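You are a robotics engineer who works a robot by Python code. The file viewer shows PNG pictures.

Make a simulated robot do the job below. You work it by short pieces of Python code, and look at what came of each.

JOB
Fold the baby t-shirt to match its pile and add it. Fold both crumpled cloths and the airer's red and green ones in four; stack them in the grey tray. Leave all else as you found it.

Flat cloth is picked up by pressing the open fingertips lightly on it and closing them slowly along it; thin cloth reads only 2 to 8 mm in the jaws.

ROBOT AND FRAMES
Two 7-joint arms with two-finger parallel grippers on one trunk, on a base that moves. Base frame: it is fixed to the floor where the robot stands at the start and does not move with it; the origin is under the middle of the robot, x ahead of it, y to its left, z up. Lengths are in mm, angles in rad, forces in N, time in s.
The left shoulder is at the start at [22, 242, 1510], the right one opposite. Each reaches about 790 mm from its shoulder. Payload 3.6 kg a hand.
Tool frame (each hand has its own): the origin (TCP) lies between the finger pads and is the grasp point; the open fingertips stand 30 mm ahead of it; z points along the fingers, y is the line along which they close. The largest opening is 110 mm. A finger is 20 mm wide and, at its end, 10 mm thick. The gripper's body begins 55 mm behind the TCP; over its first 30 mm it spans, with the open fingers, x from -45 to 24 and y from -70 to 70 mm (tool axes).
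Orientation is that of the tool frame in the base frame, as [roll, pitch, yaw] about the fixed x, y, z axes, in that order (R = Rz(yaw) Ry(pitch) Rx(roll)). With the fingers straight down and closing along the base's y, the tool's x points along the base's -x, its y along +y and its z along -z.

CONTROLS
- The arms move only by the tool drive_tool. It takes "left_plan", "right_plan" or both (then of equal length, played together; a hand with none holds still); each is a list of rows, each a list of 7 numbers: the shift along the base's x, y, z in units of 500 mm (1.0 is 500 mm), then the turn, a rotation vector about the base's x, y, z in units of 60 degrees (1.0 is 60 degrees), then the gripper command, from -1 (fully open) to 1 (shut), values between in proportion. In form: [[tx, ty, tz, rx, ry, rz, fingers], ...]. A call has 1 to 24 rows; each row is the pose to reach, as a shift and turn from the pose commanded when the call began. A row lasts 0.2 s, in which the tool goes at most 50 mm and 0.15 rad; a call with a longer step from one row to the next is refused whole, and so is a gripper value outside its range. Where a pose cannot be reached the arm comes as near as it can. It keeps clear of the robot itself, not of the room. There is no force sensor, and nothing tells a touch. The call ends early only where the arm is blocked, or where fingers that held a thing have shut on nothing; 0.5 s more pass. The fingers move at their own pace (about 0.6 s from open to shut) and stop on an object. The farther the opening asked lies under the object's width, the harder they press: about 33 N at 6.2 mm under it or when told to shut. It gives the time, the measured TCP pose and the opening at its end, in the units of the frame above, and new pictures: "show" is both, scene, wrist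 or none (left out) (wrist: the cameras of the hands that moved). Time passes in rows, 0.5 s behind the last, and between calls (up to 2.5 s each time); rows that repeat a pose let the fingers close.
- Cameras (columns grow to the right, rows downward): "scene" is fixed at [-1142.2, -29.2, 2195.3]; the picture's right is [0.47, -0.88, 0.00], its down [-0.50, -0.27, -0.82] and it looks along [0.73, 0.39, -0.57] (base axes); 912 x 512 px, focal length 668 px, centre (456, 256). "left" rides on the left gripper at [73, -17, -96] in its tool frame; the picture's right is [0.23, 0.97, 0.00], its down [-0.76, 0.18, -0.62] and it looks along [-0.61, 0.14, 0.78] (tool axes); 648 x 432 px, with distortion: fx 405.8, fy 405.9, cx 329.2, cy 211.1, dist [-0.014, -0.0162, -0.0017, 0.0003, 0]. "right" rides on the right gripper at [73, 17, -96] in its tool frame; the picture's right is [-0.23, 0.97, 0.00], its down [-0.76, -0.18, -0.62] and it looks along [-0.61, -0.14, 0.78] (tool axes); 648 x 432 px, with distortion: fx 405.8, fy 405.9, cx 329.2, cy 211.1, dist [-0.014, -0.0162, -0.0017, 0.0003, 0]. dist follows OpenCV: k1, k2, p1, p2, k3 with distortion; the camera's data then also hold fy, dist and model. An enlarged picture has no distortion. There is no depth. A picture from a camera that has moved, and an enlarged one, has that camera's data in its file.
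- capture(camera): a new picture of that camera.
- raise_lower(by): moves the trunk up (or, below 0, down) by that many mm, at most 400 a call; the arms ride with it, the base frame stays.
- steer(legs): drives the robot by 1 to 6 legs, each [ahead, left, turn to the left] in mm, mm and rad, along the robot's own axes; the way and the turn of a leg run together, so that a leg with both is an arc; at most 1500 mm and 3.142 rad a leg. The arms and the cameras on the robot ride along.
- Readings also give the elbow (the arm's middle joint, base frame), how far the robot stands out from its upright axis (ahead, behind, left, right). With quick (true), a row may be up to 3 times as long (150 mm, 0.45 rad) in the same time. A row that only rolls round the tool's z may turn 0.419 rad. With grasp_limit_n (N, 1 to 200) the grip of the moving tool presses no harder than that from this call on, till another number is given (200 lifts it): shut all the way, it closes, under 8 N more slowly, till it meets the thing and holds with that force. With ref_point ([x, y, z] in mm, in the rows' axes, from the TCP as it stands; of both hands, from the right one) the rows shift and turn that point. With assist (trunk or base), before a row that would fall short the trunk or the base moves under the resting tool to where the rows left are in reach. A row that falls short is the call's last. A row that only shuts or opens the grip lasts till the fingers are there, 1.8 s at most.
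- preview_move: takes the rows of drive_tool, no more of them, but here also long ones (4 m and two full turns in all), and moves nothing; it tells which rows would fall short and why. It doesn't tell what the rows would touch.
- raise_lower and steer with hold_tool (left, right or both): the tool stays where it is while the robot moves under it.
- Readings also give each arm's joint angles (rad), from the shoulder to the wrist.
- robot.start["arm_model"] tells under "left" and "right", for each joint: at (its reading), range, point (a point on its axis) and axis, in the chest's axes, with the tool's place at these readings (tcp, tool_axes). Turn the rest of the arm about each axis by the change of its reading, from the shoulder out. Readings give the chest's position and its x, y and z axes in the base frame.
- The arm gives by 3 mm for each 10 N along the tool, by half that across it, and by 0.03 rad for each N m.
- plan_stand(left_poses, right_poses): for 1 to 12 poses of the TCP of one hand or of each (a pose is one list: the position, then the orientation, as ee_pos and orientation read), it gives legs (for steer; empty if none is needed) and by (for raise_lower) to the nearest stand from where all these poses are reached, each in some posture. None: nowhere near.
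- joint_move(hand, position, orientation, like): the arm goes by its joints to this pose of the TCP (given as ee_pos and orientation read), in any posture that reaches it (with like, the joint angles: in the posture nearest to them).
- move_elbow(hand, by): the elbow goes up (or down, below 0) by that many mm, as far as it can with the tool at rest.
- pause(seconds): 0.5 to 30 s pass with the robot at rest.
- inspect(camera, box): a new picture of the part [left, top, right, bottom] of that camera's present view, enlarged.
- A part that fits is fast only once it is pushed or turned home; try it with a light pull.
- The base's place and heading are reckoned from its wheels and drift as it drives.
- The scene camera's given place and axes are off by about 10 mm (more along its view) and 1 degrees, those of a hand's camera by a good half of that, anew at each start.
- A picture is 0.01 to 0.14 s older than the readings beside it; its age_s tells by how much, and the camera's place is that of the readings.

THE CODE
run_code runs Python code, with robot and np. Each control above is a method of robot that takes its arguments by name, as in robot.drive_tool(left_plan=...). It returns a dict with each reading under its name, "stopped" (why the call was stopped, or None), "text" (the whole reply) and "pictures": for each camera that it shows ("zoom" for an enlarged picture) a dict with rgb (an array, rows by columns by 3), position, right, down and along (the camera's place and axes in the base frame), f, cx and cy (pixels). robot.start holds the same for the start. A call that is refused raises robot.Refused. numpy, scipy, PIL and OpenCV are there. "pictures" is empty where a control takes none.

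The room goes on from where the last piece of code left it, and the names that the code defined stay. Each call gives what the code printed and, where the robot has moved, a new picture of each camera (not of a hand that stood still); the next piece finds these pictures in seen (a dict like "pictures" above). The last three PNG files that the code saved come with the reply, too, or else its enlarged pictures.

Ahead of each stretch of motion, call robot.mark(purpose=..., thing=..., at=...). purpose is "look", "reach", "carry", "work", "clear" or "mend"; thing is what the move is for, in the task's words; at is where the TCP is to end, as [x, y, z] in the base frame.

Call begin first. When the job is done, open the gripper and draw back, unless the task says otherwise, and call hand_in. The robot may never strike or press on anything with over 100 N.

Request:
begin()

```text
The code runs in /workdir/runs/start0.
clock: 0.0
left_ee_pos: [384.0, 406.4, 1599.9]
left_orientation: [-3.138, 0.001, -3.135]
left_finger_gap: 110.0
left_joint angles: [-0.253, 2.351, 0.475, 1.459, -1.573, 2.147, 2.649]
left_elbow: [104.9, 454.0, 1724.1]
right_ee_pos: [347.4, 18.5, 1519.6]
right_orientation: [-3.14, -0.007, 3.134]
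right_finger_gap: 110.0
right_joint angles: [2.161, 0.157, -1.611, 1.587, -1.637, 1.979, -2.356]
right_elbow: [283.1, -262.0, 1680.9]
trunk travel left (down, up): [-623.0, 140.0]
robot x, y, heading: [0.5, 0.8, 0.001]
stands out: [440.0, 270.0, 530.0, 320.0]
chest position: [2.2, 0.2, 1509.4]
chest axes: [[1.0, 0.0, -0.0051], [0.0, 1.0, -0.0002], [0.0051, 0.0002, 1.0]]
at 0 s; pictures: scene, right, left
```

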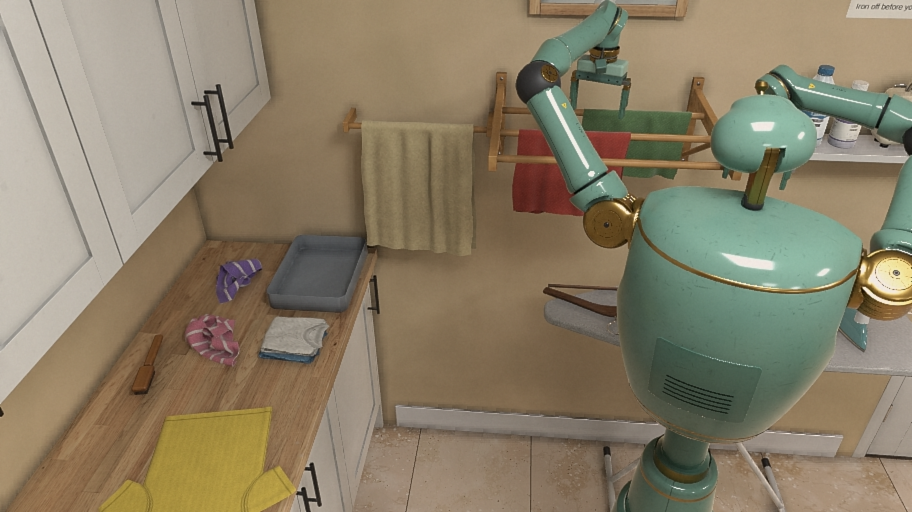

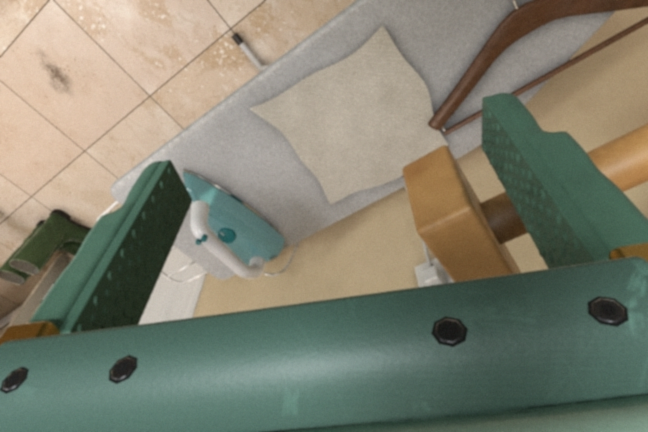

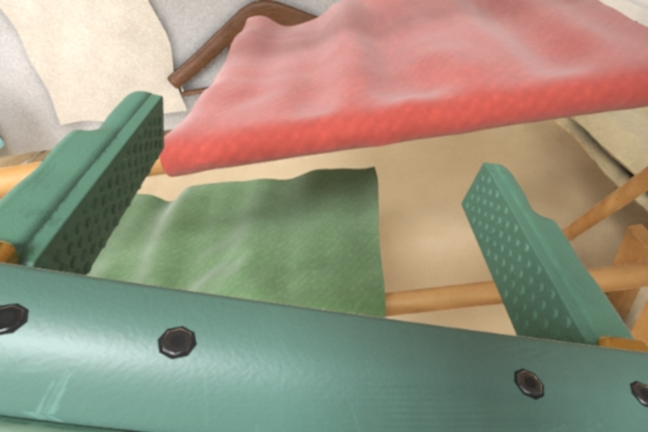

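```python
import json
from PIL import Image
s=robot.start
print({k:v for k,v in s.items() if k not in('pictures','text','arm_model')})
print(json.dumps(s['arm_model']))
for k,v in s['pictures'].items():
    print(k,{a:b for a,b in v.items() if a!='rgb'})
z1=robot.inspect(camera='scene',box=[160,210,400,380])
z2=robot.inspect(camera='scene',box=[60,370,340,512])
z3=robot.inspect(camera='scene',box=[470,50,770,230])
print(z1['text'])
```

```text
{'stopped': None, 'clock': 0.0, 'left_ee_pos': [384.0, 406.4, 1599.9], 'left_orientation': [-3.138, 0.001, -3.135], 'left_finger_gap': 110.0, 'left_joint angles': [-0.253, 2.351, 0.475, 1.459, -1.573, 2.147, 2.649], 'left_elbow': [104.9, 454.0, 1724.1], 'right_ee_pos': [347.4, 18.5, 1519.6], 'right_orientation': [-3.14, -0.007, 3.134], 'right_finger_gap': 110.0, 'right_joint angles': [2.161, 0.157, -1.611, 1.587, -1.637, 1.979, -2.356], 'right_elbow': [283.1, -262.0, 1680.9], 'trunk travel left (down, up)': [-623.0, 140.0], 'robot x, y, heading': [0.5, 0.8, 0.001], 'stands out': [440.0, 270.0, 530.0, 320.0], 'chest position': [2.2, 0.2, 1509.4], 'chest axes': [[1.0, 0.0, -0.0051], [0.0, 1.0, -0.0002], [0.0051, 0.0002, 1.0]]}
{"left": {"at": [-0.25307, 2.35009, 0.47456, 1.45944, -1.57254, 2.14745, 2.64993], "range": [[-1.15192, 2.96706], [-0.40143, 2.56563], [-2.56563, 2.56563], [0.03491, 2.51327], [-2.86234, 2.86234], [-2.86234, 2.86234], [-3.00197, 3.00197]], "point": [[19.5, 173.4, 0.3], [19.5, 241.4, 0.3], [35.9, 308.0, 64.0], [101.8, 454.0, 215.3], [192.0, 453.5, 250.2], [379.2, 406.5, 282.9], [379.7, 406.3, 227.9]], "axis": [[0.0, -1.0, -0.0002], [0.9682, 0.0, -0.2501], [-0.1758, -0.7113, -0.6806], [0.2842, 0.6253, -0.7268], [-0.9562, 0.2402, -0.1673], [-0.4181, 0.7622, 0.4943], [-0.0081, 0.0033, 1.0]], "slides": [false, false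, false, false, false, false, false], "tcp": [380.8, 405.8, 92.9], "tool_axes": [[-0.9999, -0.0069, -0.0081], [-0.0069, 1.0, -0.0034], [0.0081, -0.0033, -1.0]]}, "right": {"at": [2.16002, 0.15795, -1.61146, 1.58598, -1.63799, 1.97868, -2.35619], "range": [[-1.15192, 2.96706], [-0.40143, 2.56563], [-2.56563, 2.56563], [0.03491, 2.51327], [-2.86234, 2.86234], [-2.86234, 2.86234], [-3.00197, 3.00197]], "point": [[19.5, -173.9, 0.2], [19.5, -242.0, 0.2], [96.3, -256.7, 51.6], [280.1, -262.3, 173.1], [317.0, -175.3, 193.3], [344.6, 18.4, 202.2], [344.6, 18.3, 147.2]], "axis": [[0.0, -1.0, -0.0002], [0.556, 0.0001, -0.8312], [0.8209, -0.1573, 0.549], [-0.5502, 0.0401, 0.8341], [0.1408, 0.989, 0.0454], [-0.6087, 0.6154, -0.5008], [-0.0008, -0.0018, -1.0]], "slides": [false, false, false, false, false, false, false], "tcp": [344.5, 18.1, 12.2], "tool_axes": [[-1.0, 0.0065, 0.0008], [0.0065, 1.0, -0.0018], [-0.0008, -0.0018, -1.0]]}}
scene {'position': array([-1142.2,   -29.2,  2195.3]), 'right': array([ 0.4738, -0.8806,  0.    ]), 'down': array([-0.4988, -0.2684, -0.8241]), 'along': array([ 0.7258,  0.3905, -0.5664]), 'f': 667.6, 'cx': 456.0, 'cy': 256.0, 'age_s': 0.034}
right {'position': array([ 275.3,   36.1, 1615.2]), 'right': array([ 0.2343,  0.9722, -0.0028]), 'down': array([ 0.764 , -0.1824,  0.619 ]), 'along': array([ 0.6013, -0.1471, -0.7854]), 'f': 405.8, 'cx': 329.2, 'cy': 211.1, 'fy': 405.9, 'dist': array([-0.014 , -0.0162, -0.0017,  0.0003,  0.    ]), 'model': 'radial', 'age_s': 0.032}
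left {'position': array([ 311.7,  388.4, 1695.4]), 'right': array([-0.2331,  0.9725, -0.0038]), 'down': array([0.7587, 0.1843, 0.6248]), 'along': array([ 0.6083,  0.1428, -0.7808]), 'f': 405.8, 'cx': 329.2, 'cy': 211.1, 'fy': 405.9, 'dist': array([-0.014 , -0.0162, -0.0017,  0.0003,  0.    ]), 'model': 'radial', 'age_s': 0.042}
3.01 times; it has an f, cx and cy of its own
at 0 s; pictures: 002_zoom.png, 003_zoom.png, 004_zoom.png
```

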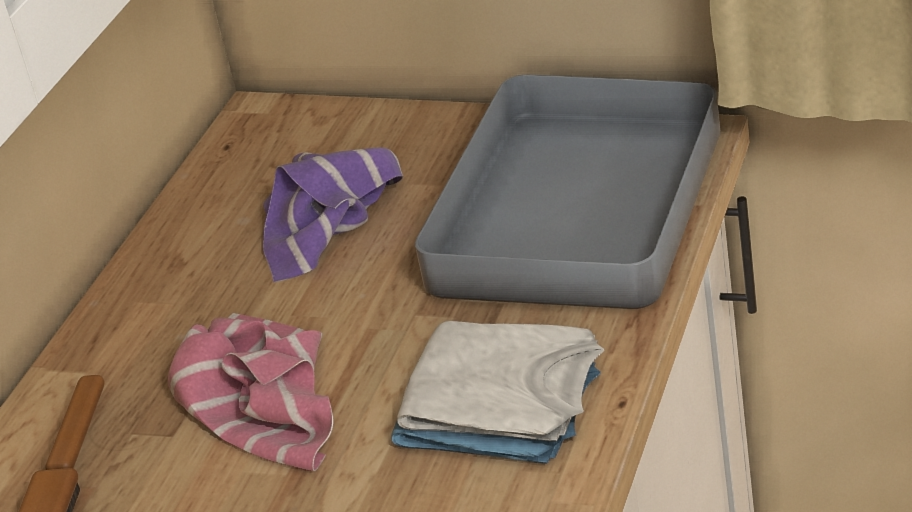

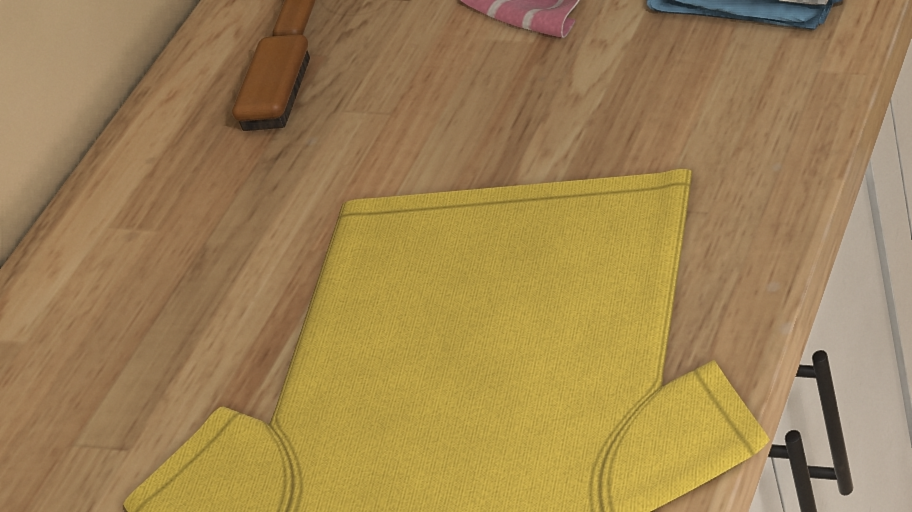

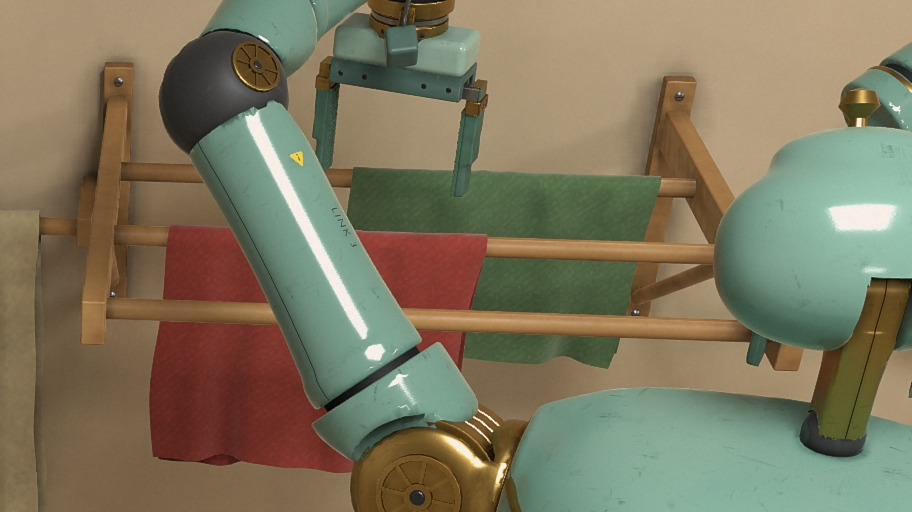

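```python
import cv2
from scipy.spatial.transform import Rotation as Rot
np.set_printoptions(precision=1,suppress=True,linewidth=150)
def ray(p,u,v):
    if 'dist' in p and p.get('dist') is not None and np.any(p['dist']):
        K=np.array([[p['f'],0,p['cx']],[0,p.get('fy',p['f']),p['cy']],[0,0,1]])
        x,y=cv2.undistortPoints(np.array([[[u,v]]],float),K,np.array(p['dist'],float)).ravel()
    else:
        x=(u-p['cx'])/p['f']; y=(v-p['cy'])/p.get('fy',p['f'])
    d=np.array(p['along'])+x*np.array(p['right'])+y*np.array(p['down'])
    return np.array(p['position'],float), d/np.linalg.norm(d)
def bp(p,u,v,z):
    o,d=ray(p,u,v); return o+d*(z-o[2])/d[2]
def proj(p,P):
    P=np.atleast_2d(np.array(P,float))-np.array(p['position'])
    c=np.stack([P@p['right'],P@p['down'],P@p['along']],1)
    x=c[:,0]/c[:,2]; y=c[:,1]/c[:,2]
    if 'dist' in p and p.get('dist') is not None:
        k1,k2,p1,p2,k3=p['dist']; r2=x*x+y*y; f=1+k1*r2+k2*r2**2+k3*r2**3
        x,y=x*f+2*p1*x*y+p2*(r2+2*x*x), y*f+p1*(r2+2*y*y)+2*p2*x*y
    return np.stack([p['cx']+p['f']*x,p['cy']+p.get('fy',p['f'])*y],1).squeeze()
def tri(obs):
    A=np.zeros((3,3));b=np.zeros(3);rs=[]
    for p,u,v in obs:
        o,d=ray(p,u,v);M=np.eye(3)-np.outer(d,d);A+=M;b+=M@o;rs.append((o,M))
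    X=np.linalg.solve(A,b)
    return X,[round(float(np.linalg.norm(M@(X-o))),1) for o,M in rs]
S0=s['pictures']['scene'];L0=s['pictures']['left'];R0=s['pictures']['right']
Z1=z1['pictures']['zoom'];Z2=z2['pictures']['zoom'];Z3=z3['pictures']['zoom']
print('floor', bp(S0,397,427,0),bp(S0,835,457,0),bp(S0,383,427,0),bp(S0,420,430,0),bp(S0,409,511,0))
for z in (850,900,950):
    print(z,'counter corner back',bp(Z1,237,91,z),'front',bp(Z1,748,116,z),'front edge',bp(Z2,745,500,z),'back',bp(S0,10,505,z))
print('red corner',tri([(Z3,487,236),(L0,165,160)]))
print('green corner',tri([(Z3,353,170),(L0,386,300)]))
for b in ([0,0,300,260],[330,90,520,270],[520,260,700,380],[780,0,912,180],[780,280,912,512]):
    pass
z4=robot.inspect(camera='scene',box=[240,300,350,375])
z5=robot.inspect(camera='scene',box=[170,250,280,375])
z6=robot.inspect(camera='scene',box=[612,0,912,512])
```

```text
floor [ 428.2 1099.     0. ] [1134.2 -541.9    0. ] [ 400.1 1151.2    0. ] [ 460.3 1005.     0. ] [108.2 842.7   0. ]
850 counter corner back [ 237.9 1753.9  850. ] front [ 488.2 1172.7  850. ] front edge [-500.7  751.9  850. ] back [-798.5 1323.7  850. ]
900 counter corner back [ 186.6 1687.6  900. ] front [ 427.6 1128.   900. ] front edge [-524.6  722.9  900. ] back [-811.3 1273.4  900. ]
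950 counter corner back [ 135.3 1621.3  950. ] front [ 367.  1083.3  950. ] front edge [-548.4  693.8  950. ] back [-824.1 1223.1  950. ]
red corner (array([ 453.8,  324.6, 1493.6]), [1.0, 1.0])
green corner (array([ 544.7,  485.5, 1492.8]), [3.2, 3.2])
at 0 s; pictures: 005_zoom.png, 006_zoom.png, 007_zoom.png
```

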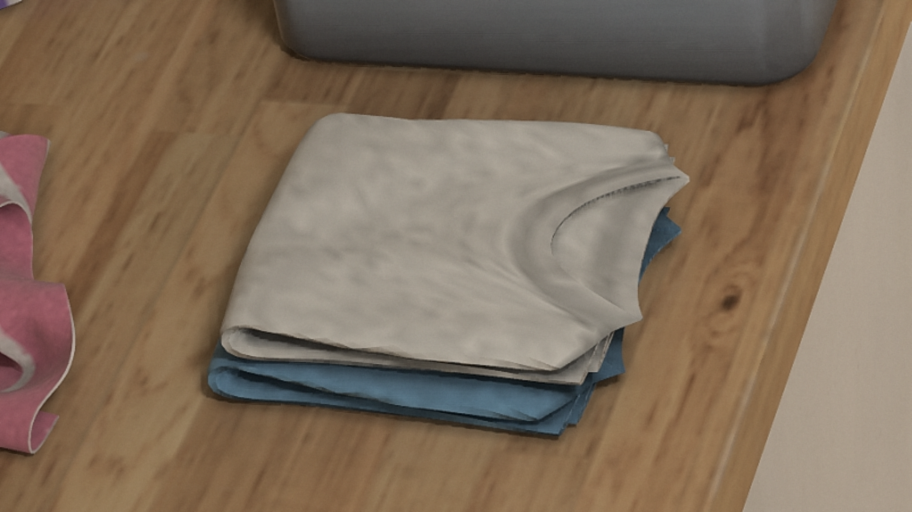

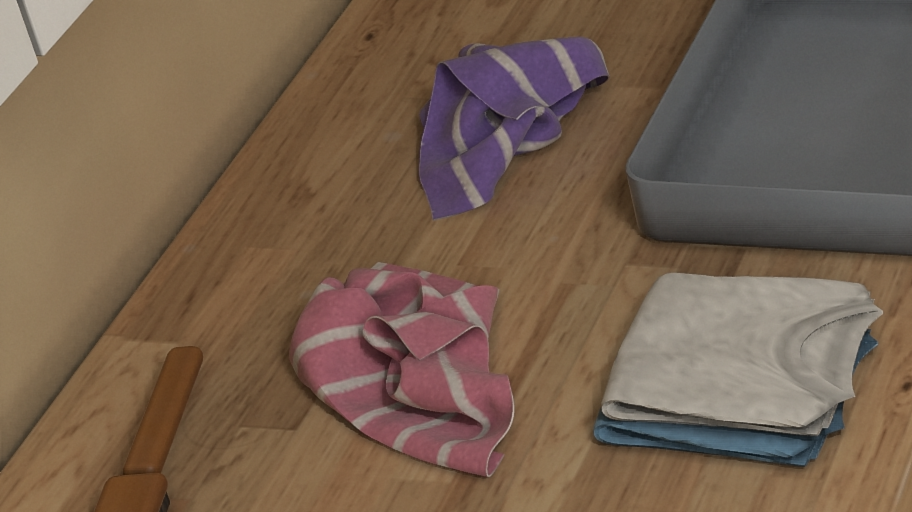

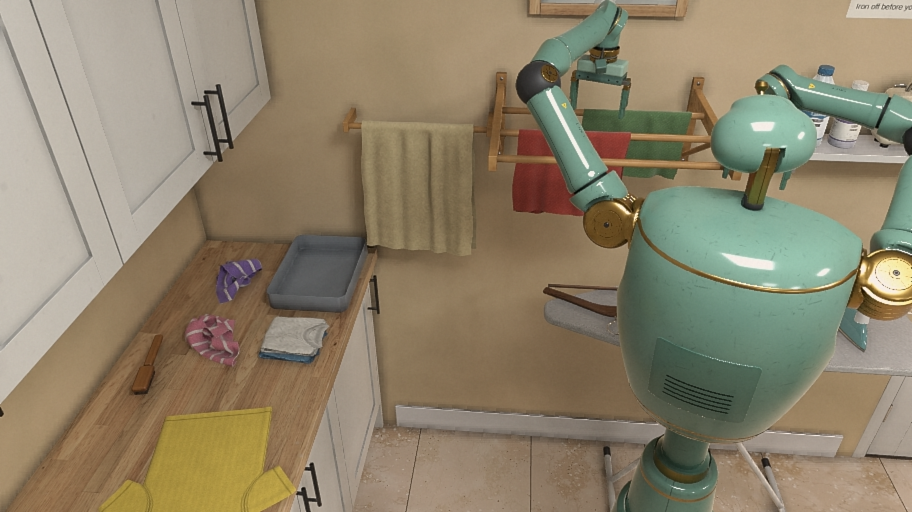

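```python
TH=np.radians(23.1)
RM=np.array([[np.cos(TH),-np.sin(TH),0],[np.sin(TH),np.cos(TH),0],[0,0,1]])
def r2b(P): return np.array(P,float)@RM.T
def b2r(P): return np.array(P,float)@RM
def topdown(pics,x0,x1,y0,y1,z,sc=1.0,grid=50,name=None,marks=[]):
    # room frame: X to the right, Y upward
    xs=np.arange(x0,x1,1/sc); ys=np.arange(y1,y0,-1/sc)
    X,Y=np.meshgrid(xs,ys); P=r2b(np.stack([X.ravel(),Y.ravel(),np.full(X.size,z)],1))
    out=np.zeros(X.shape+(3,),np.uint8)
    for p in pics:
        uv=proj(p,P).astype(np.float32); dep=((P-p['position'])@p['along']).reshape(X.shape)
        u=uv[:,0].reshape(X.shape);v=uv[:,1].reshape(X.shape)
        im=cv2.remap(np.ascontiguousarray(p['rgb']),u,v,cv2.INTER_CUBIC)
        h,w=p['rgb'].shape[:2]
        Q=(P-p['position']); rr=(np.hypot(Q@p['right'],Q@p['down'])).reshape(X.shape)
        m=(u>=0)&(u<w-1)&(v>=0)&(v<h-1)&(dep>0)&(rr<1.3*dep)
        out[m]=im[m]
    if grid:
        ov=out.copy()
        for x in np.arange(np.ceil(x0/grid)*grid,x1,grid):
            c=int((x-x0)*sc);cv2.line(ov,(c,0),(c,out.shape[0]),(0,255,255),1)
        for y in np.arange(np.ceil(y0/grid)*grid,y1,grid):
            c=int((y1-y)*sc);cv2.line(ov,(0,c),(out.shape[1],c),(0,255,255),1)
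        out=cv2.addWeighted(out,.75,ov,.25,0)
        st=grid*(2 if sc*grid<45 else 1)
        for x in np.arange(np.ceil(x0/st)*st,x1,st): cv2.putText(out,str(int(x)),(int((x-x0)*sc)+2,12),0,.4,(255,255,255),1)
        for y in np.arange(np.ceil(y0/st)*st,y1,st): cv2.putText(out,str(int(y)),(2,int((y1-y)*sc)-2),0,.4,(255,255,255),1)
    for m in marks: cv2.circle(out,(int((m[0]-x0)*sc),int((y1-m[1])*sc)),4,(255,0,0),1)
    if name: Image.fromarray(out).save(name)
    return out
topdown([S0,Z1,Z2],-450,900,820,1520,900,1.0,name='top.png')
z7=robot.inspect(camera='scene',box=[205,252,275,307]);Image.fromarray(z7['pictures']['zoom']['rgb']).save('a.png')
z8=robot.inspect(camera='scene',box=[0,0,300,300]);Image.fromarray(z8['pictures']['zoom']['rgb']).save('b.png')
def bpX(p,u,v,X):
    o,d=ray(p,u,v);o=b2r(o);d=b2r(d);return o+d*(X-o[0])/d[0]
def bpY(p,u,v,Y):
    o,d=ray(p,u,v);o=b2r(o);d=b2r(d);return o+d*(Y-o[1])/d[1]
def bpZ(p,u,v,z): return b2r(bp(p,u,v,z))
print('cab far bottom front corner',bpX(S0,271,97,838), 'near',bpY(S0,0,403,bpX(S0,271,97,838)[1]))
print(b2r([453.8,324.6,1493.6]),b2r([544.7,485.5,1492.8]), b2r(S0['position']))
for u,v in [(110,308),(745,328),(118,236),(715,252),(125,171),(692,187),(168,229),(487,238),(353,170),(660,180),(93,305),(790,345)]:
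    print((u,v),bpZ(Z3,u,v,1488))
```

```text
cab far bottom front corner [ 838.  1162.  1439.2] near [-429.5 1162.  1450.1]
[ 544.8  120.5 1493.6] [ 691.5  232.9 1492.8] [-1062.1   421.3  2195.3]
(110, 308) [ 380.5  451.  1488. ]
(745, 328) [ 390.7  -68.7 1488. ]
(118, 236) [ 526.4  449.4 1488. ]
(715, 252) [ 539.9  -77.2 1488. ]
(125, 171) [ 678.3  447.9 1488. ]
(692, 187) [ 687.5  -88.1 1488. ]
(168, 229) [ 545.7  404.8 1488. ]
(487, 238) [ 551.9  119.7 1488. ]
(353, 170) [ 700.7  228.8 1488. ]
(660, 180) [ 702.2  -61.3 1488. ]
(93, 305) [ 384.8  465.4 1488. ]
(790, 345) [ 363.   -97.7 1488. ]
at 0 s; pictures: top.png, a.png, b.png
```

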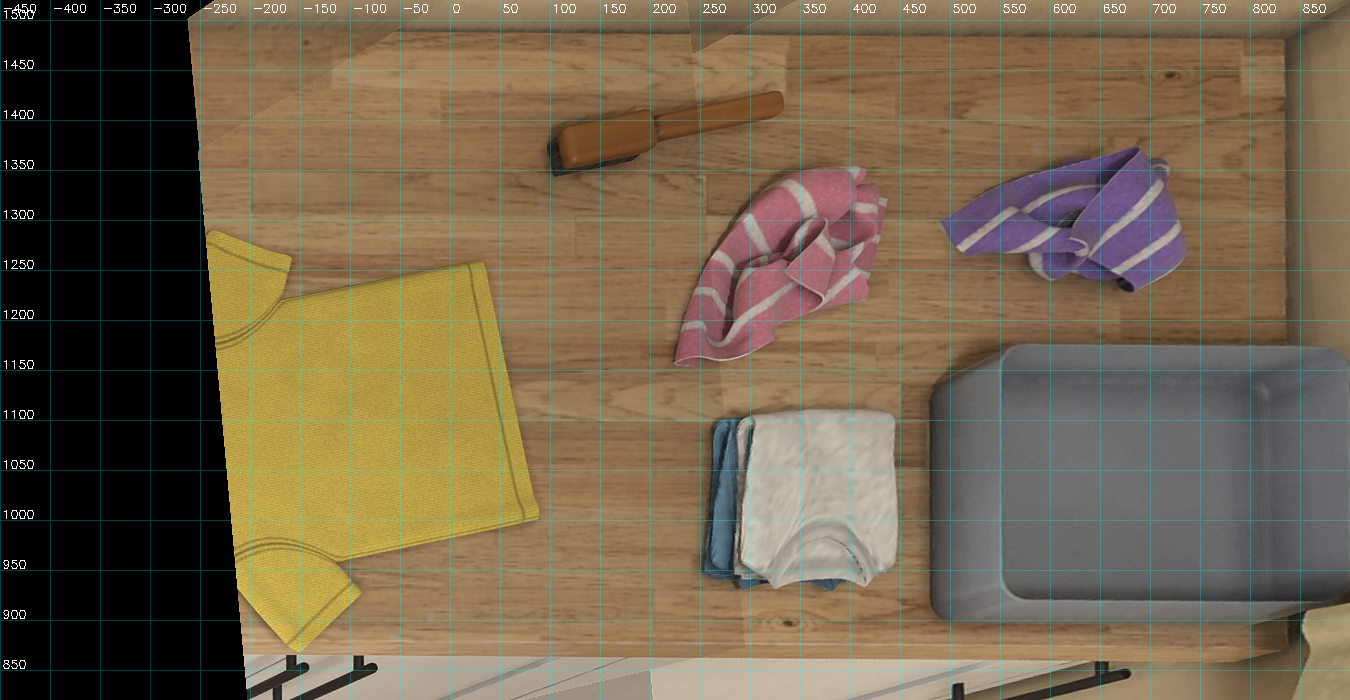

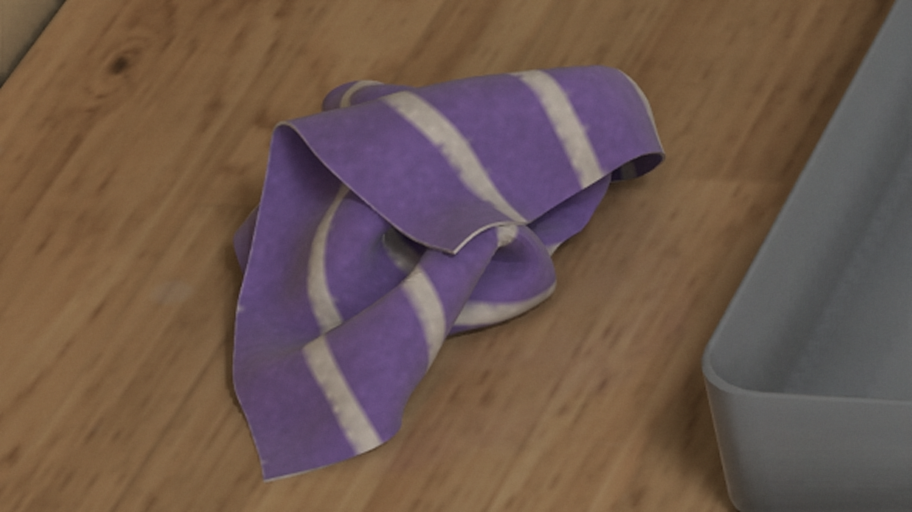

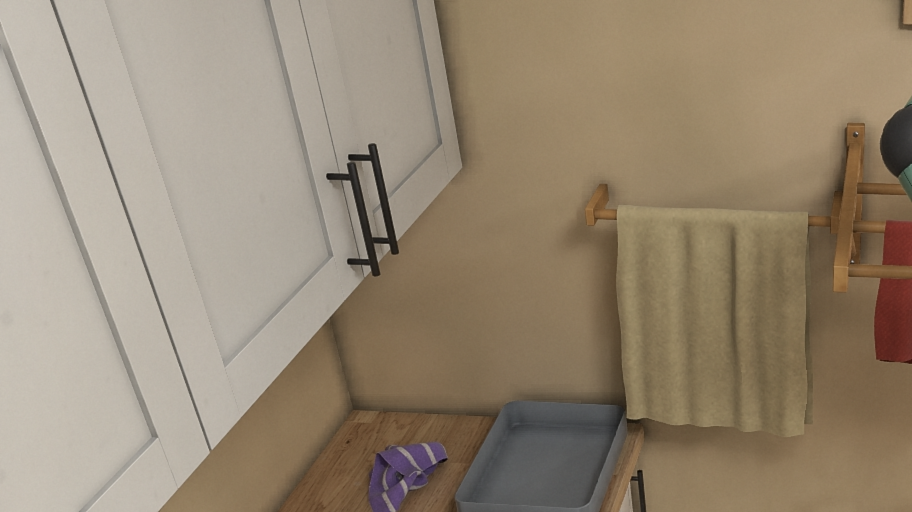

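```python
def Rdown(yaw,tilt=0.0):
    # yaw: direction (base, rad) in which the hand camera looks (tool -x); tilt: fingers lean toward that direction
    R=Rot.from_euler('z',yaw)*Rot.from_euler('y',-tilt)*Rot.from_matrix(np.diag([-1,1,-1]))
    return R
for tilt in (0,30,45):
  for x in (700,1000):
    o=Rdown(0,np.radians(tilt)).as_euler('xyz')
    r=robot.plan_stand(left_poses=[[x,242,920,*map(float,o)]])
    print(tilt,x,r['text'])
print({k:v for k,v in r.items() if k!='pictures'})
print([m for m in dir(robot) if not m.startswith('_')])
```

```text
0 700 legs: [[225.0, -75.0, 0.0]]
by: -200.0
0 1000 legs: [[375.0, 0.0, 0.0], [0.0, 0.0, -1.047]]
by: -200.0
30 700 legs: [[75.0, 0.0, 0.0]]
by: -300.0
30 1000 legs: [[375.0, -75.0, 0.0]]
by: -300.0
45 700 legs: []
by: -400.0
45 1000 legs: [[375.0, -75.0, 0.0]]
by: -300.0
{'stopped': None, 'text': 'legs: [[375.0, -75.0, 0.0]]\nby: -300.0', 'legs': [[375.0, -75.0, 0.0]], 'by': -300.0}
['Refused', 'start']
at 0 s; pictures: scene
```

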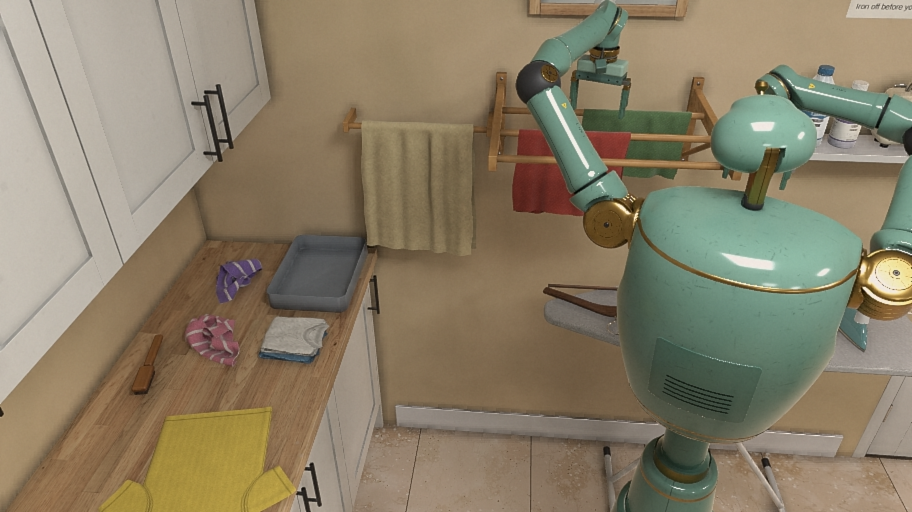

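```python
lib = r'''
from scipy.optimize import least_squares
AM=robot.start['arm_model']
def fk(h,q):
    m=AM[h];Rr=np.eye(3);t=np.zeros(3);pts=[]
    for i in range(7):
        a=np.array(m['axis'][i]);a=a/np.linalg.norm(a);p=np.array(m['point'][i])
        pts.append(Rr@p+t)
        Ri=Rot.from_rotvec(a*(q[i]-m['at'][i])).as_matrix()
        t=Rr@(p-Ri@p)+t;Rr=Rr@Ri
    return Rr@np.array(m['tcp'])+t, Rr@np.array(m['tool_axes']).T, np.array(pts)
def ik(h,p,R,q0,w=0.3):
    lo,hi=np.array(AM[h]['range']).T;lo=lo+.04;hi=hi-.04
    q0=np.clip(q0,lo+1e-3,hi-1e-3)
    def f(q):
        P,M,_=fk(h,q)
        return np.r_[P-p,300*Rot.from_matrix(M@R.T).as_rotvec(),w*(q-q0)]
    r=least_squares(f,q0,bounds=(lo,hi),max_nfev=40)
    return r.x,np.linalg.norm(r.fun[:6])
ST={}
def upd(r):
    for k,v in r.items():
        if k not in('pictures',): ST[k]=v
    return r
def meas(h):
    return b2r(ST[h+'_ee_pos']), Rot.from_matrix(RM.T)*Rot.from_euler('xyz',ST[h+'_orientation'])
def basepose():
    x,y,a=ST['robot x, y, heading'];p=b2r([x,y,0]);return p[0],p[1],np.degrees(a-TH)
def O(yaw=90,tilt=0,roll=0):
    # room frame. yaw: where the hand camera looks; tilt: fingers lean that way; roll: fingers lean to the left of it
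    return Rot.from_euler('z',yaw,degrees=True)*Rot.from_euler('y',-tilt,degrees=True)*Rot.from_euler('x',roll,degrees=True)*Rot.from_matrix(np.diag([-1.,1,-1]))
def unO(R):
    a=(R*Rot.from_matrix(np.diag([-1.,1,-1]))).as_euler('ZYX',degrees=True);return np.array([a[0],-a[1],a[2]])
def status():
    print('t',ST['clock'],'stopped',ST.get('stopped'),'base',np.array(basepose()),'chest',b2r(ST['chest position']),'out',ST['stands out'])
    for h in('left','right'):
        p,R=meas(h);print(' ',h,p,unO(R),'gap',ST[h+'_finger_gap'],'elbow',b2r(ST[h+'_elbow']),'q',[round(x,2) for x in ST[h+'_joint angles']])
def leg_to(cur,tgt):
    th=np.radians(tgt[2]-cur[2]);a=np.radians(cur[2]);d=np.array(tgt[:2])-np.array(cur[:2])
    d=np.array([[np.cos(a),np.sin(a)],[-np.sin(a),np.cos(a)]])@d
    if abs(th)>1e-4:
        V=np.array([[np.sin(th),-(1-np.cos(th))],[1-np.cos(th),np.sin(th)]])/th;d=np.linalg.solve(V,d)
    return [float(d[0]),float(d[1]),float(th)]
def leg_path(cur,leg,n=10):
    out=[];a=np.radians(cur[2])
    for s_ in np.linspace(0,1,n+1)[1:]:
        th=leg[2]*s_;d=np.array(leg[:2])*s_
        if abs(th)>1e-5: d=np.array([[np.sin(th),-(1-np.cos(th))],[1-np.cos(th),np.sin(th)]])/th@d
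        d=np.array([[np.cos(a),-np.sin(a)],[np.sin(a),np.cos(a)]])@d
        out.append((cur[0]+d[0],cur[1]+d[1],cur[2]+np.degrees(th)))
    return out
def mark(purpose,thing,at): robot.mark(purpose=purpose,thing=thing,at=[float(round(x,1)) for x in r2b(at)])
'''
exec(lib);upd(robot.start);status()
cur=basepose()
l1=leg_to(cur,(-130,40,0));l2=leg_to((-130,40,0),(-80,330,90))
print(l1,l2)
for c in leg_path(cur,l1,5)+leg_path((-130,40,0),l2,10):
    a=np.radians(c[2]);M=np.array([[np.cos(a),-np.sin(a)],[np.sin(a),np.cos(a)]])
    print(np.array(c),'Rf',M@[357,83]+c[:2],M@[357,-47]+c[:2],'L',M@[430,480]+c[:2])
# ironing board nose, legs
print(bpZ(S0,545,310,880),bpZ(S0,620,345,880),bpZ(S0,900,372,880),bpZ(S0,607,452,20),bpZ(S0,614,510,20),bpZ(S0,778,507,20))
```

```text
t 0.0 stopped None base [  0.8   0.5 -23. ] chest [   2.1   -0.7 1509.4] out [440.0, 270.0, 530.0, 320.0]
  left [ 512.7  223.2 1599.9] [-22.7   0.1  -0.2] gap 110.0 elbow [ 274.6  376.4 1724.1] q [-0.25, 2.35, 0.47, 1.46, -1.57, 2.15, 2.65]
  right [ 326.8 -119.3 1519.6] [-23.5  -0.4  -0.1] gap 110.0 elbow [ 157.6 -352.1 1680.9] q [2.16, 0.16, -1.61, 1.59, -1.64, 1.98, -2.36]
[-136.9412785342747, 12.630292948616097, 0.40217105721069013] [267.0353755551324, 188.49555921538763, 1.5707963267948966]
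[-23.9  12.6 -18.4] Rf [341.  -21.6] [ 299.9 -144.9] L [535.8 332. ]
[-49.5  22.6 -13.8] Rf [317.   17.9] [ 285.9 -108.3] L [482.7 386. ]
[-75.9  30.6  -9.2] Rf [289.8  55.3] [269. -73.] L [425.5 435.5]
[-102.7   36.4   -4.6] Rf [259.8  90.4] [249.3 -39.2] L [364.4 480.3]
[-130.   40.    0.] Rf [227. 123.] [227.  -7.] L [300. 520.]
[-104.9   60.9    9. ] Rf [234.7 198.7] [255.1  70.3] L [244.7 602.2]
[-83.3  85.4  18. ] Rf [230.5 274.7] [270.7 151. ] L [177.3 674.8]
[-65.9 113.   27. ] Rf [214.5 349. ] [273.5 233.2] L [ 99.3 735.9]
[-53. 143.  36.] Rf [187. 420.] [263.5 314.8] L [ 12.7 784.1]
[-44.9 174.6  45. ] Rf [148.8 485.8] [240.7 393.8] L [-80.3 818.1]
[-41.9 207.2  54. ] Rf [100.8 544.8] [205.9 468.4] L [-177.5  837.2]
[-44.1 239.7  63. ] Rf [ 44.1 595.5] [159.9 536.5] L [-276.5  840.8]
[-51.2 271.6  72. ] Rf [-19.9 636.8] [103.8 596.6] L [-374.9  828.9]
[-63.3 301.9  81. ] Rf [-89.5 667.5] [ 38.9 647.2] L [-470.1  801.7]
[-80. 330.  90.] Rf [-163.  687.] [-33. 687.] L [-560.  760.]
[573.5 291.5 880. ] [431.3  76.9 880. ] [ 389.  -684.9  880. ] [756.1 -25.   20. ] [489.3 -25.5  20. ] [ 557.3 -634.2   20. ]
at 0 s; pictures: none, as the robot has not moved
```

```python
mark('reach','baby t-shirt',[-100,680,1520])
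r=upd(robot.steer(legs=[l1,l2]));status()
```

```text
t 5.7 stopped None base [-89.5 318.1  93.7] chest [ -88.6  321.5 1509.4] out [440.0, 320.0, 530.0, 320.0]
  left [-518.7  676.  1600.3] [94.2  0.1 -0.2] gap 110.0 elbow [-549.   395.1 1724.1] q [-0.26, 2.35, 0.47, 1.46, -1.57, 2.15, 2.65]
  right [-129.2  664.6 1519.9] [93.4 -0.4 -0.1] gap 110.0 elbow [ 154.2  619.2 1681. ] q [2.16, 0.16, -1.61, 1.58, -1.64, 1.98, -2.36]
at 6 s; pictures: scene, right, left
```

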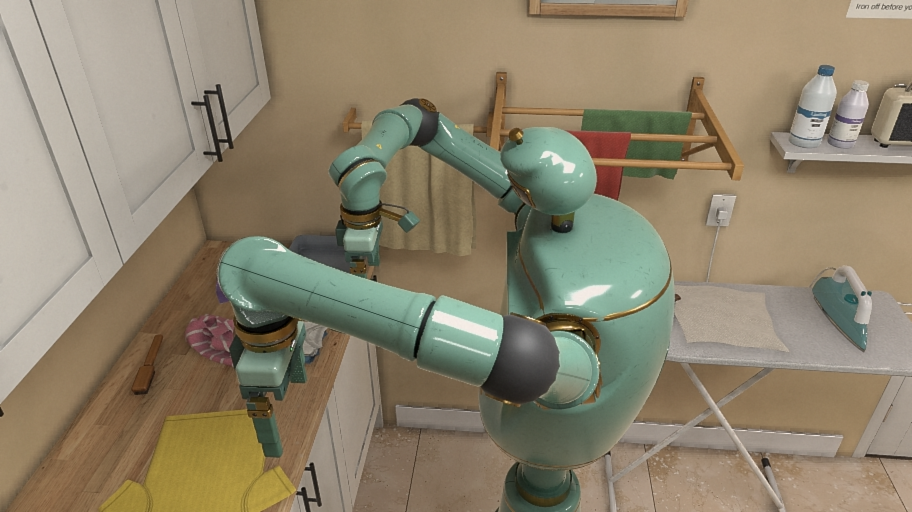

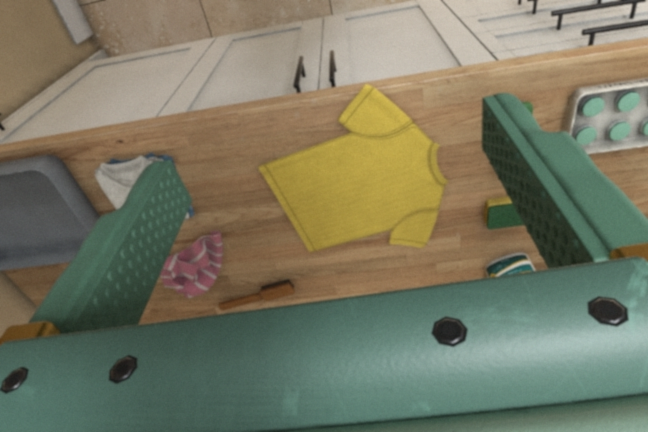

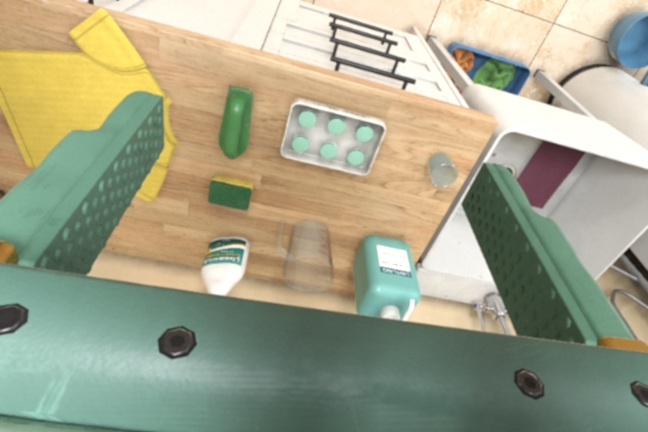

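```python
Ra=seen['right'];La=seen['left'];Sa=seen['scene']
zr=robot.inspect(camera='right',box=[240,70,480,260])['pictures']['zoom']
topdown([Ra,zr],-700,700,780,1520,900,1.0,name='top.png')
topdown([La],-1200,200,780,1520,900,1.0,name='a.png')
zs=robot.inspect(camera='right',box=[390,120,480,200])['pictures']['zoom'];Image.fromarray(zs['rgb']).save('b.png')
```

```text
at 6 s; pictures: top.png, a.png, b.png
```

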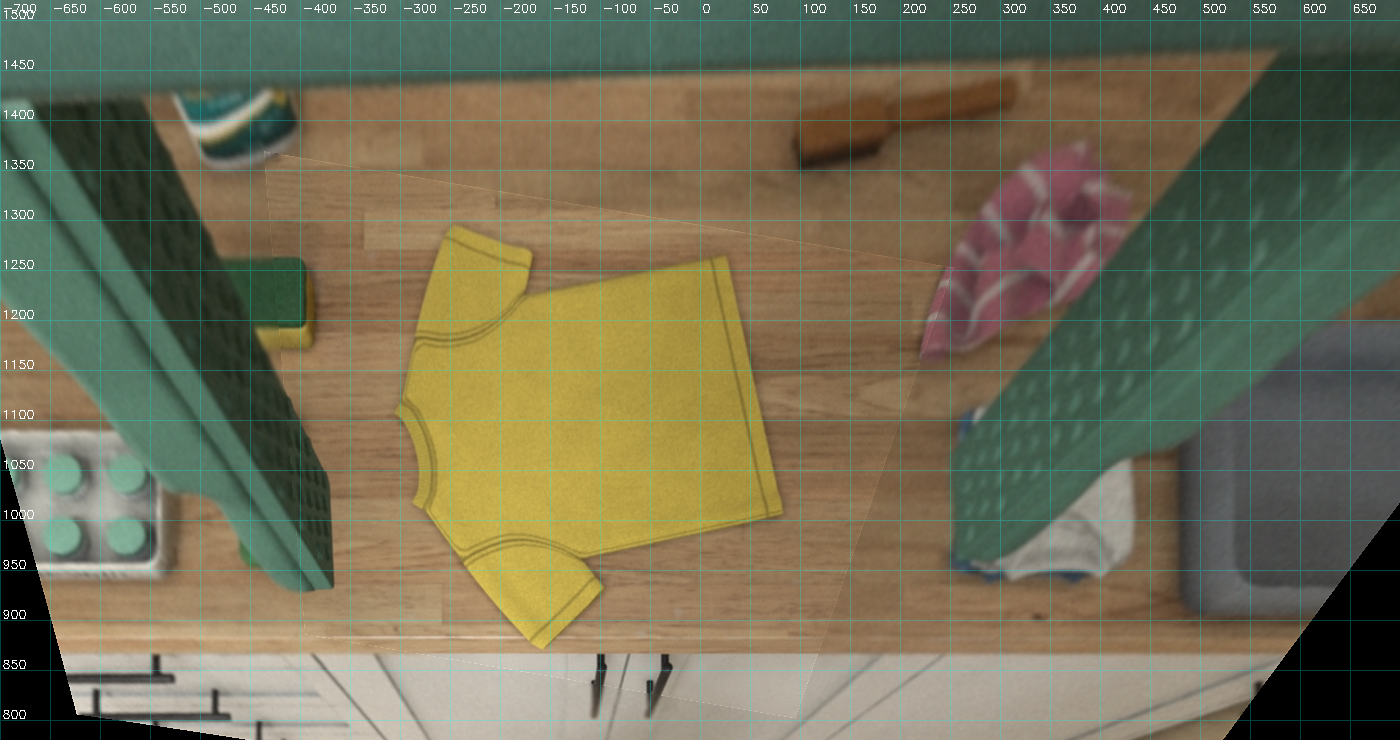

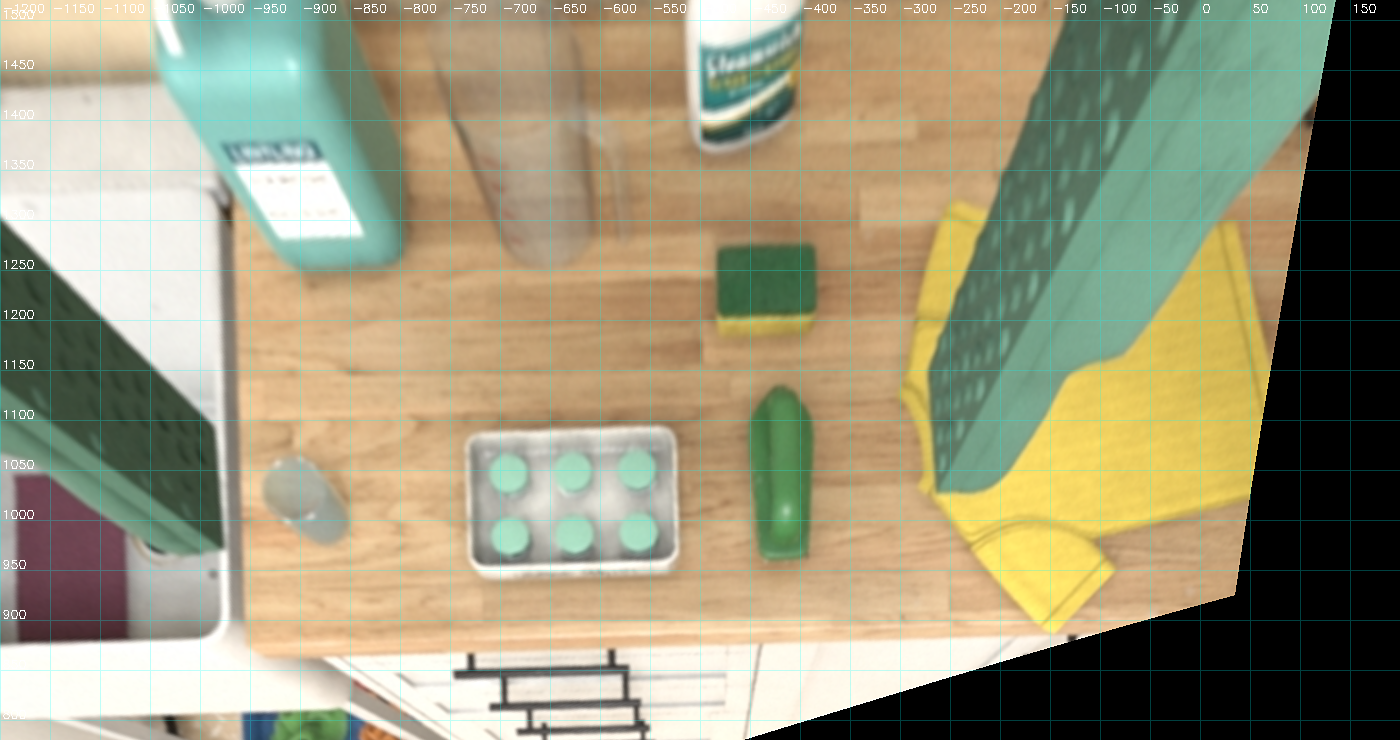

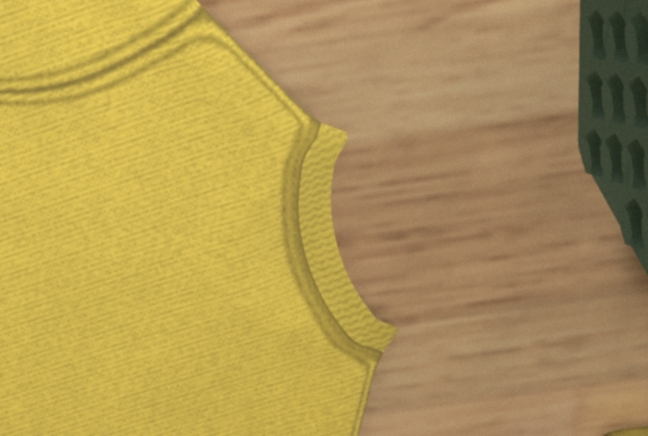

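```python
za=robot.inspect(camera='right',box=[60,0,400,150])['pictures']['zoom'];Image.fromarray(za['rgb']).save('a.png')
zb=robot.inspect(camera='scene',box=[270,240,450,512])['pictures']['zoom'];Image.fromarray(zb['rgb']).save('b.png')
Image.fromarray(zr['rgb']).save('c.png')
```

```text
at 6 s; pictures: a.png, b.png, c.png
```

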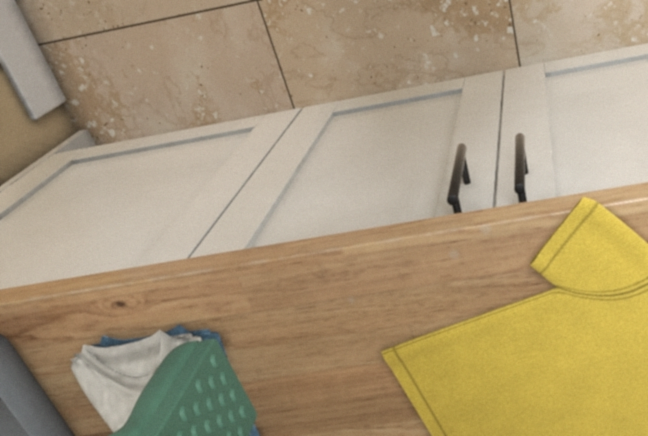

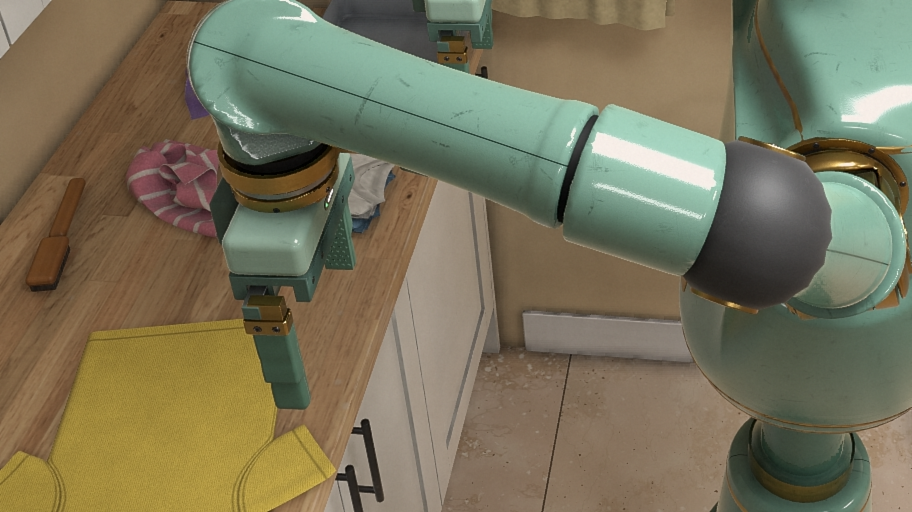

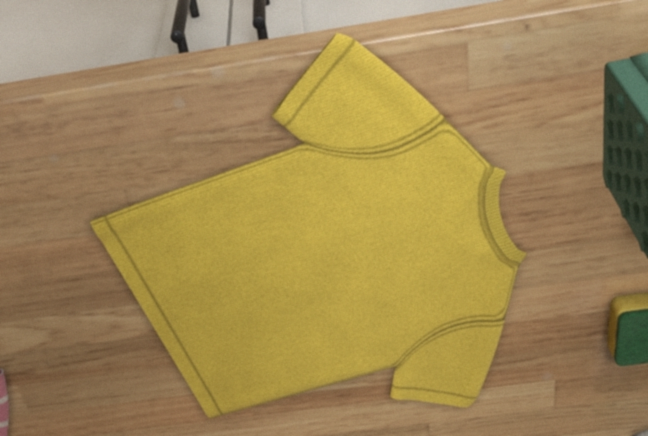

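```python
def T(obs):
    X,e=tri(obs);return b2r(X),e
print('hem near',T([(zr,92,222),(Z2,690,169)]))
print('hem far',T([(zr,208,417),(Z2,345,201)]))
print('sleeve',T([(zr,338,33),(Z2,769,439)]),T([(zr,273,117),(Z2,716,361)]))
print('handle bottom',T([(za,462,146),(zb,380,499)]))
print('door bottom gap',T([(za,301,109),(zb,444,484)]))
print(bpZ(za,301,109,100),bpZ(za,503,71,100),bpZ(zb,444,484,100))
```

```text
hem near (array([ 74.2, 996. , 917.5]), [1.4, 1.4])
hem far (array([  22.4, 1252.2,  912.1]), [0.4, 0.4])
sleeve (array([-158.5,  865.4,  912.5]), [1.3, 1.3]) (array([-98.5, 923.3, 914.4]), [3.3, 3.3])
handle bottom (array([-24. , 875.4, 662.7]), [0.3, 0.3])
door bottom gap (array([276.2, 884.8, 278.4]), [0.6, 0.6])
[332.  924.6 100. ] [-57.3 923.9 100. ] [400.7 927.2 100. ]
at 6 s; pictures: none, as the robot has not moved
```

```python
mark('reach','baby t-shirt',[-80,900,1180])
r=upd(robot.steer(legs=[leg_to(basepose(),(-65,552,90))]));status()
Rb=robot.capture(camera='right')['pictures']['right'];Lb=robot.capture(camera='left')['pictures']['left']
if not r['stopped']:
    r=upd(robot.raise_lower(by=-340));status()
```

```text
t 9.3 stopped None base [-61.8 552.8  90.1] chest [ -65.1  555.4 1509.5] out [440.0, 300.0, 530.0, 320.0]
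  left [-472.1  936.6 1599.9] [90.5  0.1 -0.2] gap 110.0 elbow [-519.9  656.6 1724. ] q [-0.26, 2.35, 0.47, 1.46, -1.57, 2.15, 2.65]
  right [ -84.1  900.4 1519.5] [89.8 -0.4 -0.1] gap 110.0 elbow [ 196.8  835.8 1681. ] q [2.16, 0.16, -1.61, 1.58, -1.64, 1.98, -2.36]
t 14.1 stopped None base [-61.8 552.8  90.1] chest [ -65.8  611.3 1169.5] out [440.0, 300.0, 480.0, 320.0]
  left [-472.4  935.  1260.9] [90.4  0.4 -0.3] gap 110.0 elbow [-478.6  644.2 1428. ] q [0.22, 2.56, 0.03, 1.66, -1.19, 1.9, 2.62]
  right [ -84.5  899.6 1180.6] [89.7 -0.3 -0.1] gap 110.0 elbow [ 203.4  885.3 1347.1] q [2.35, 0.18, -1.54, 1.77, -1.58, 1.94, -2.17]
at 14 s; pictures: scene, right, left
```

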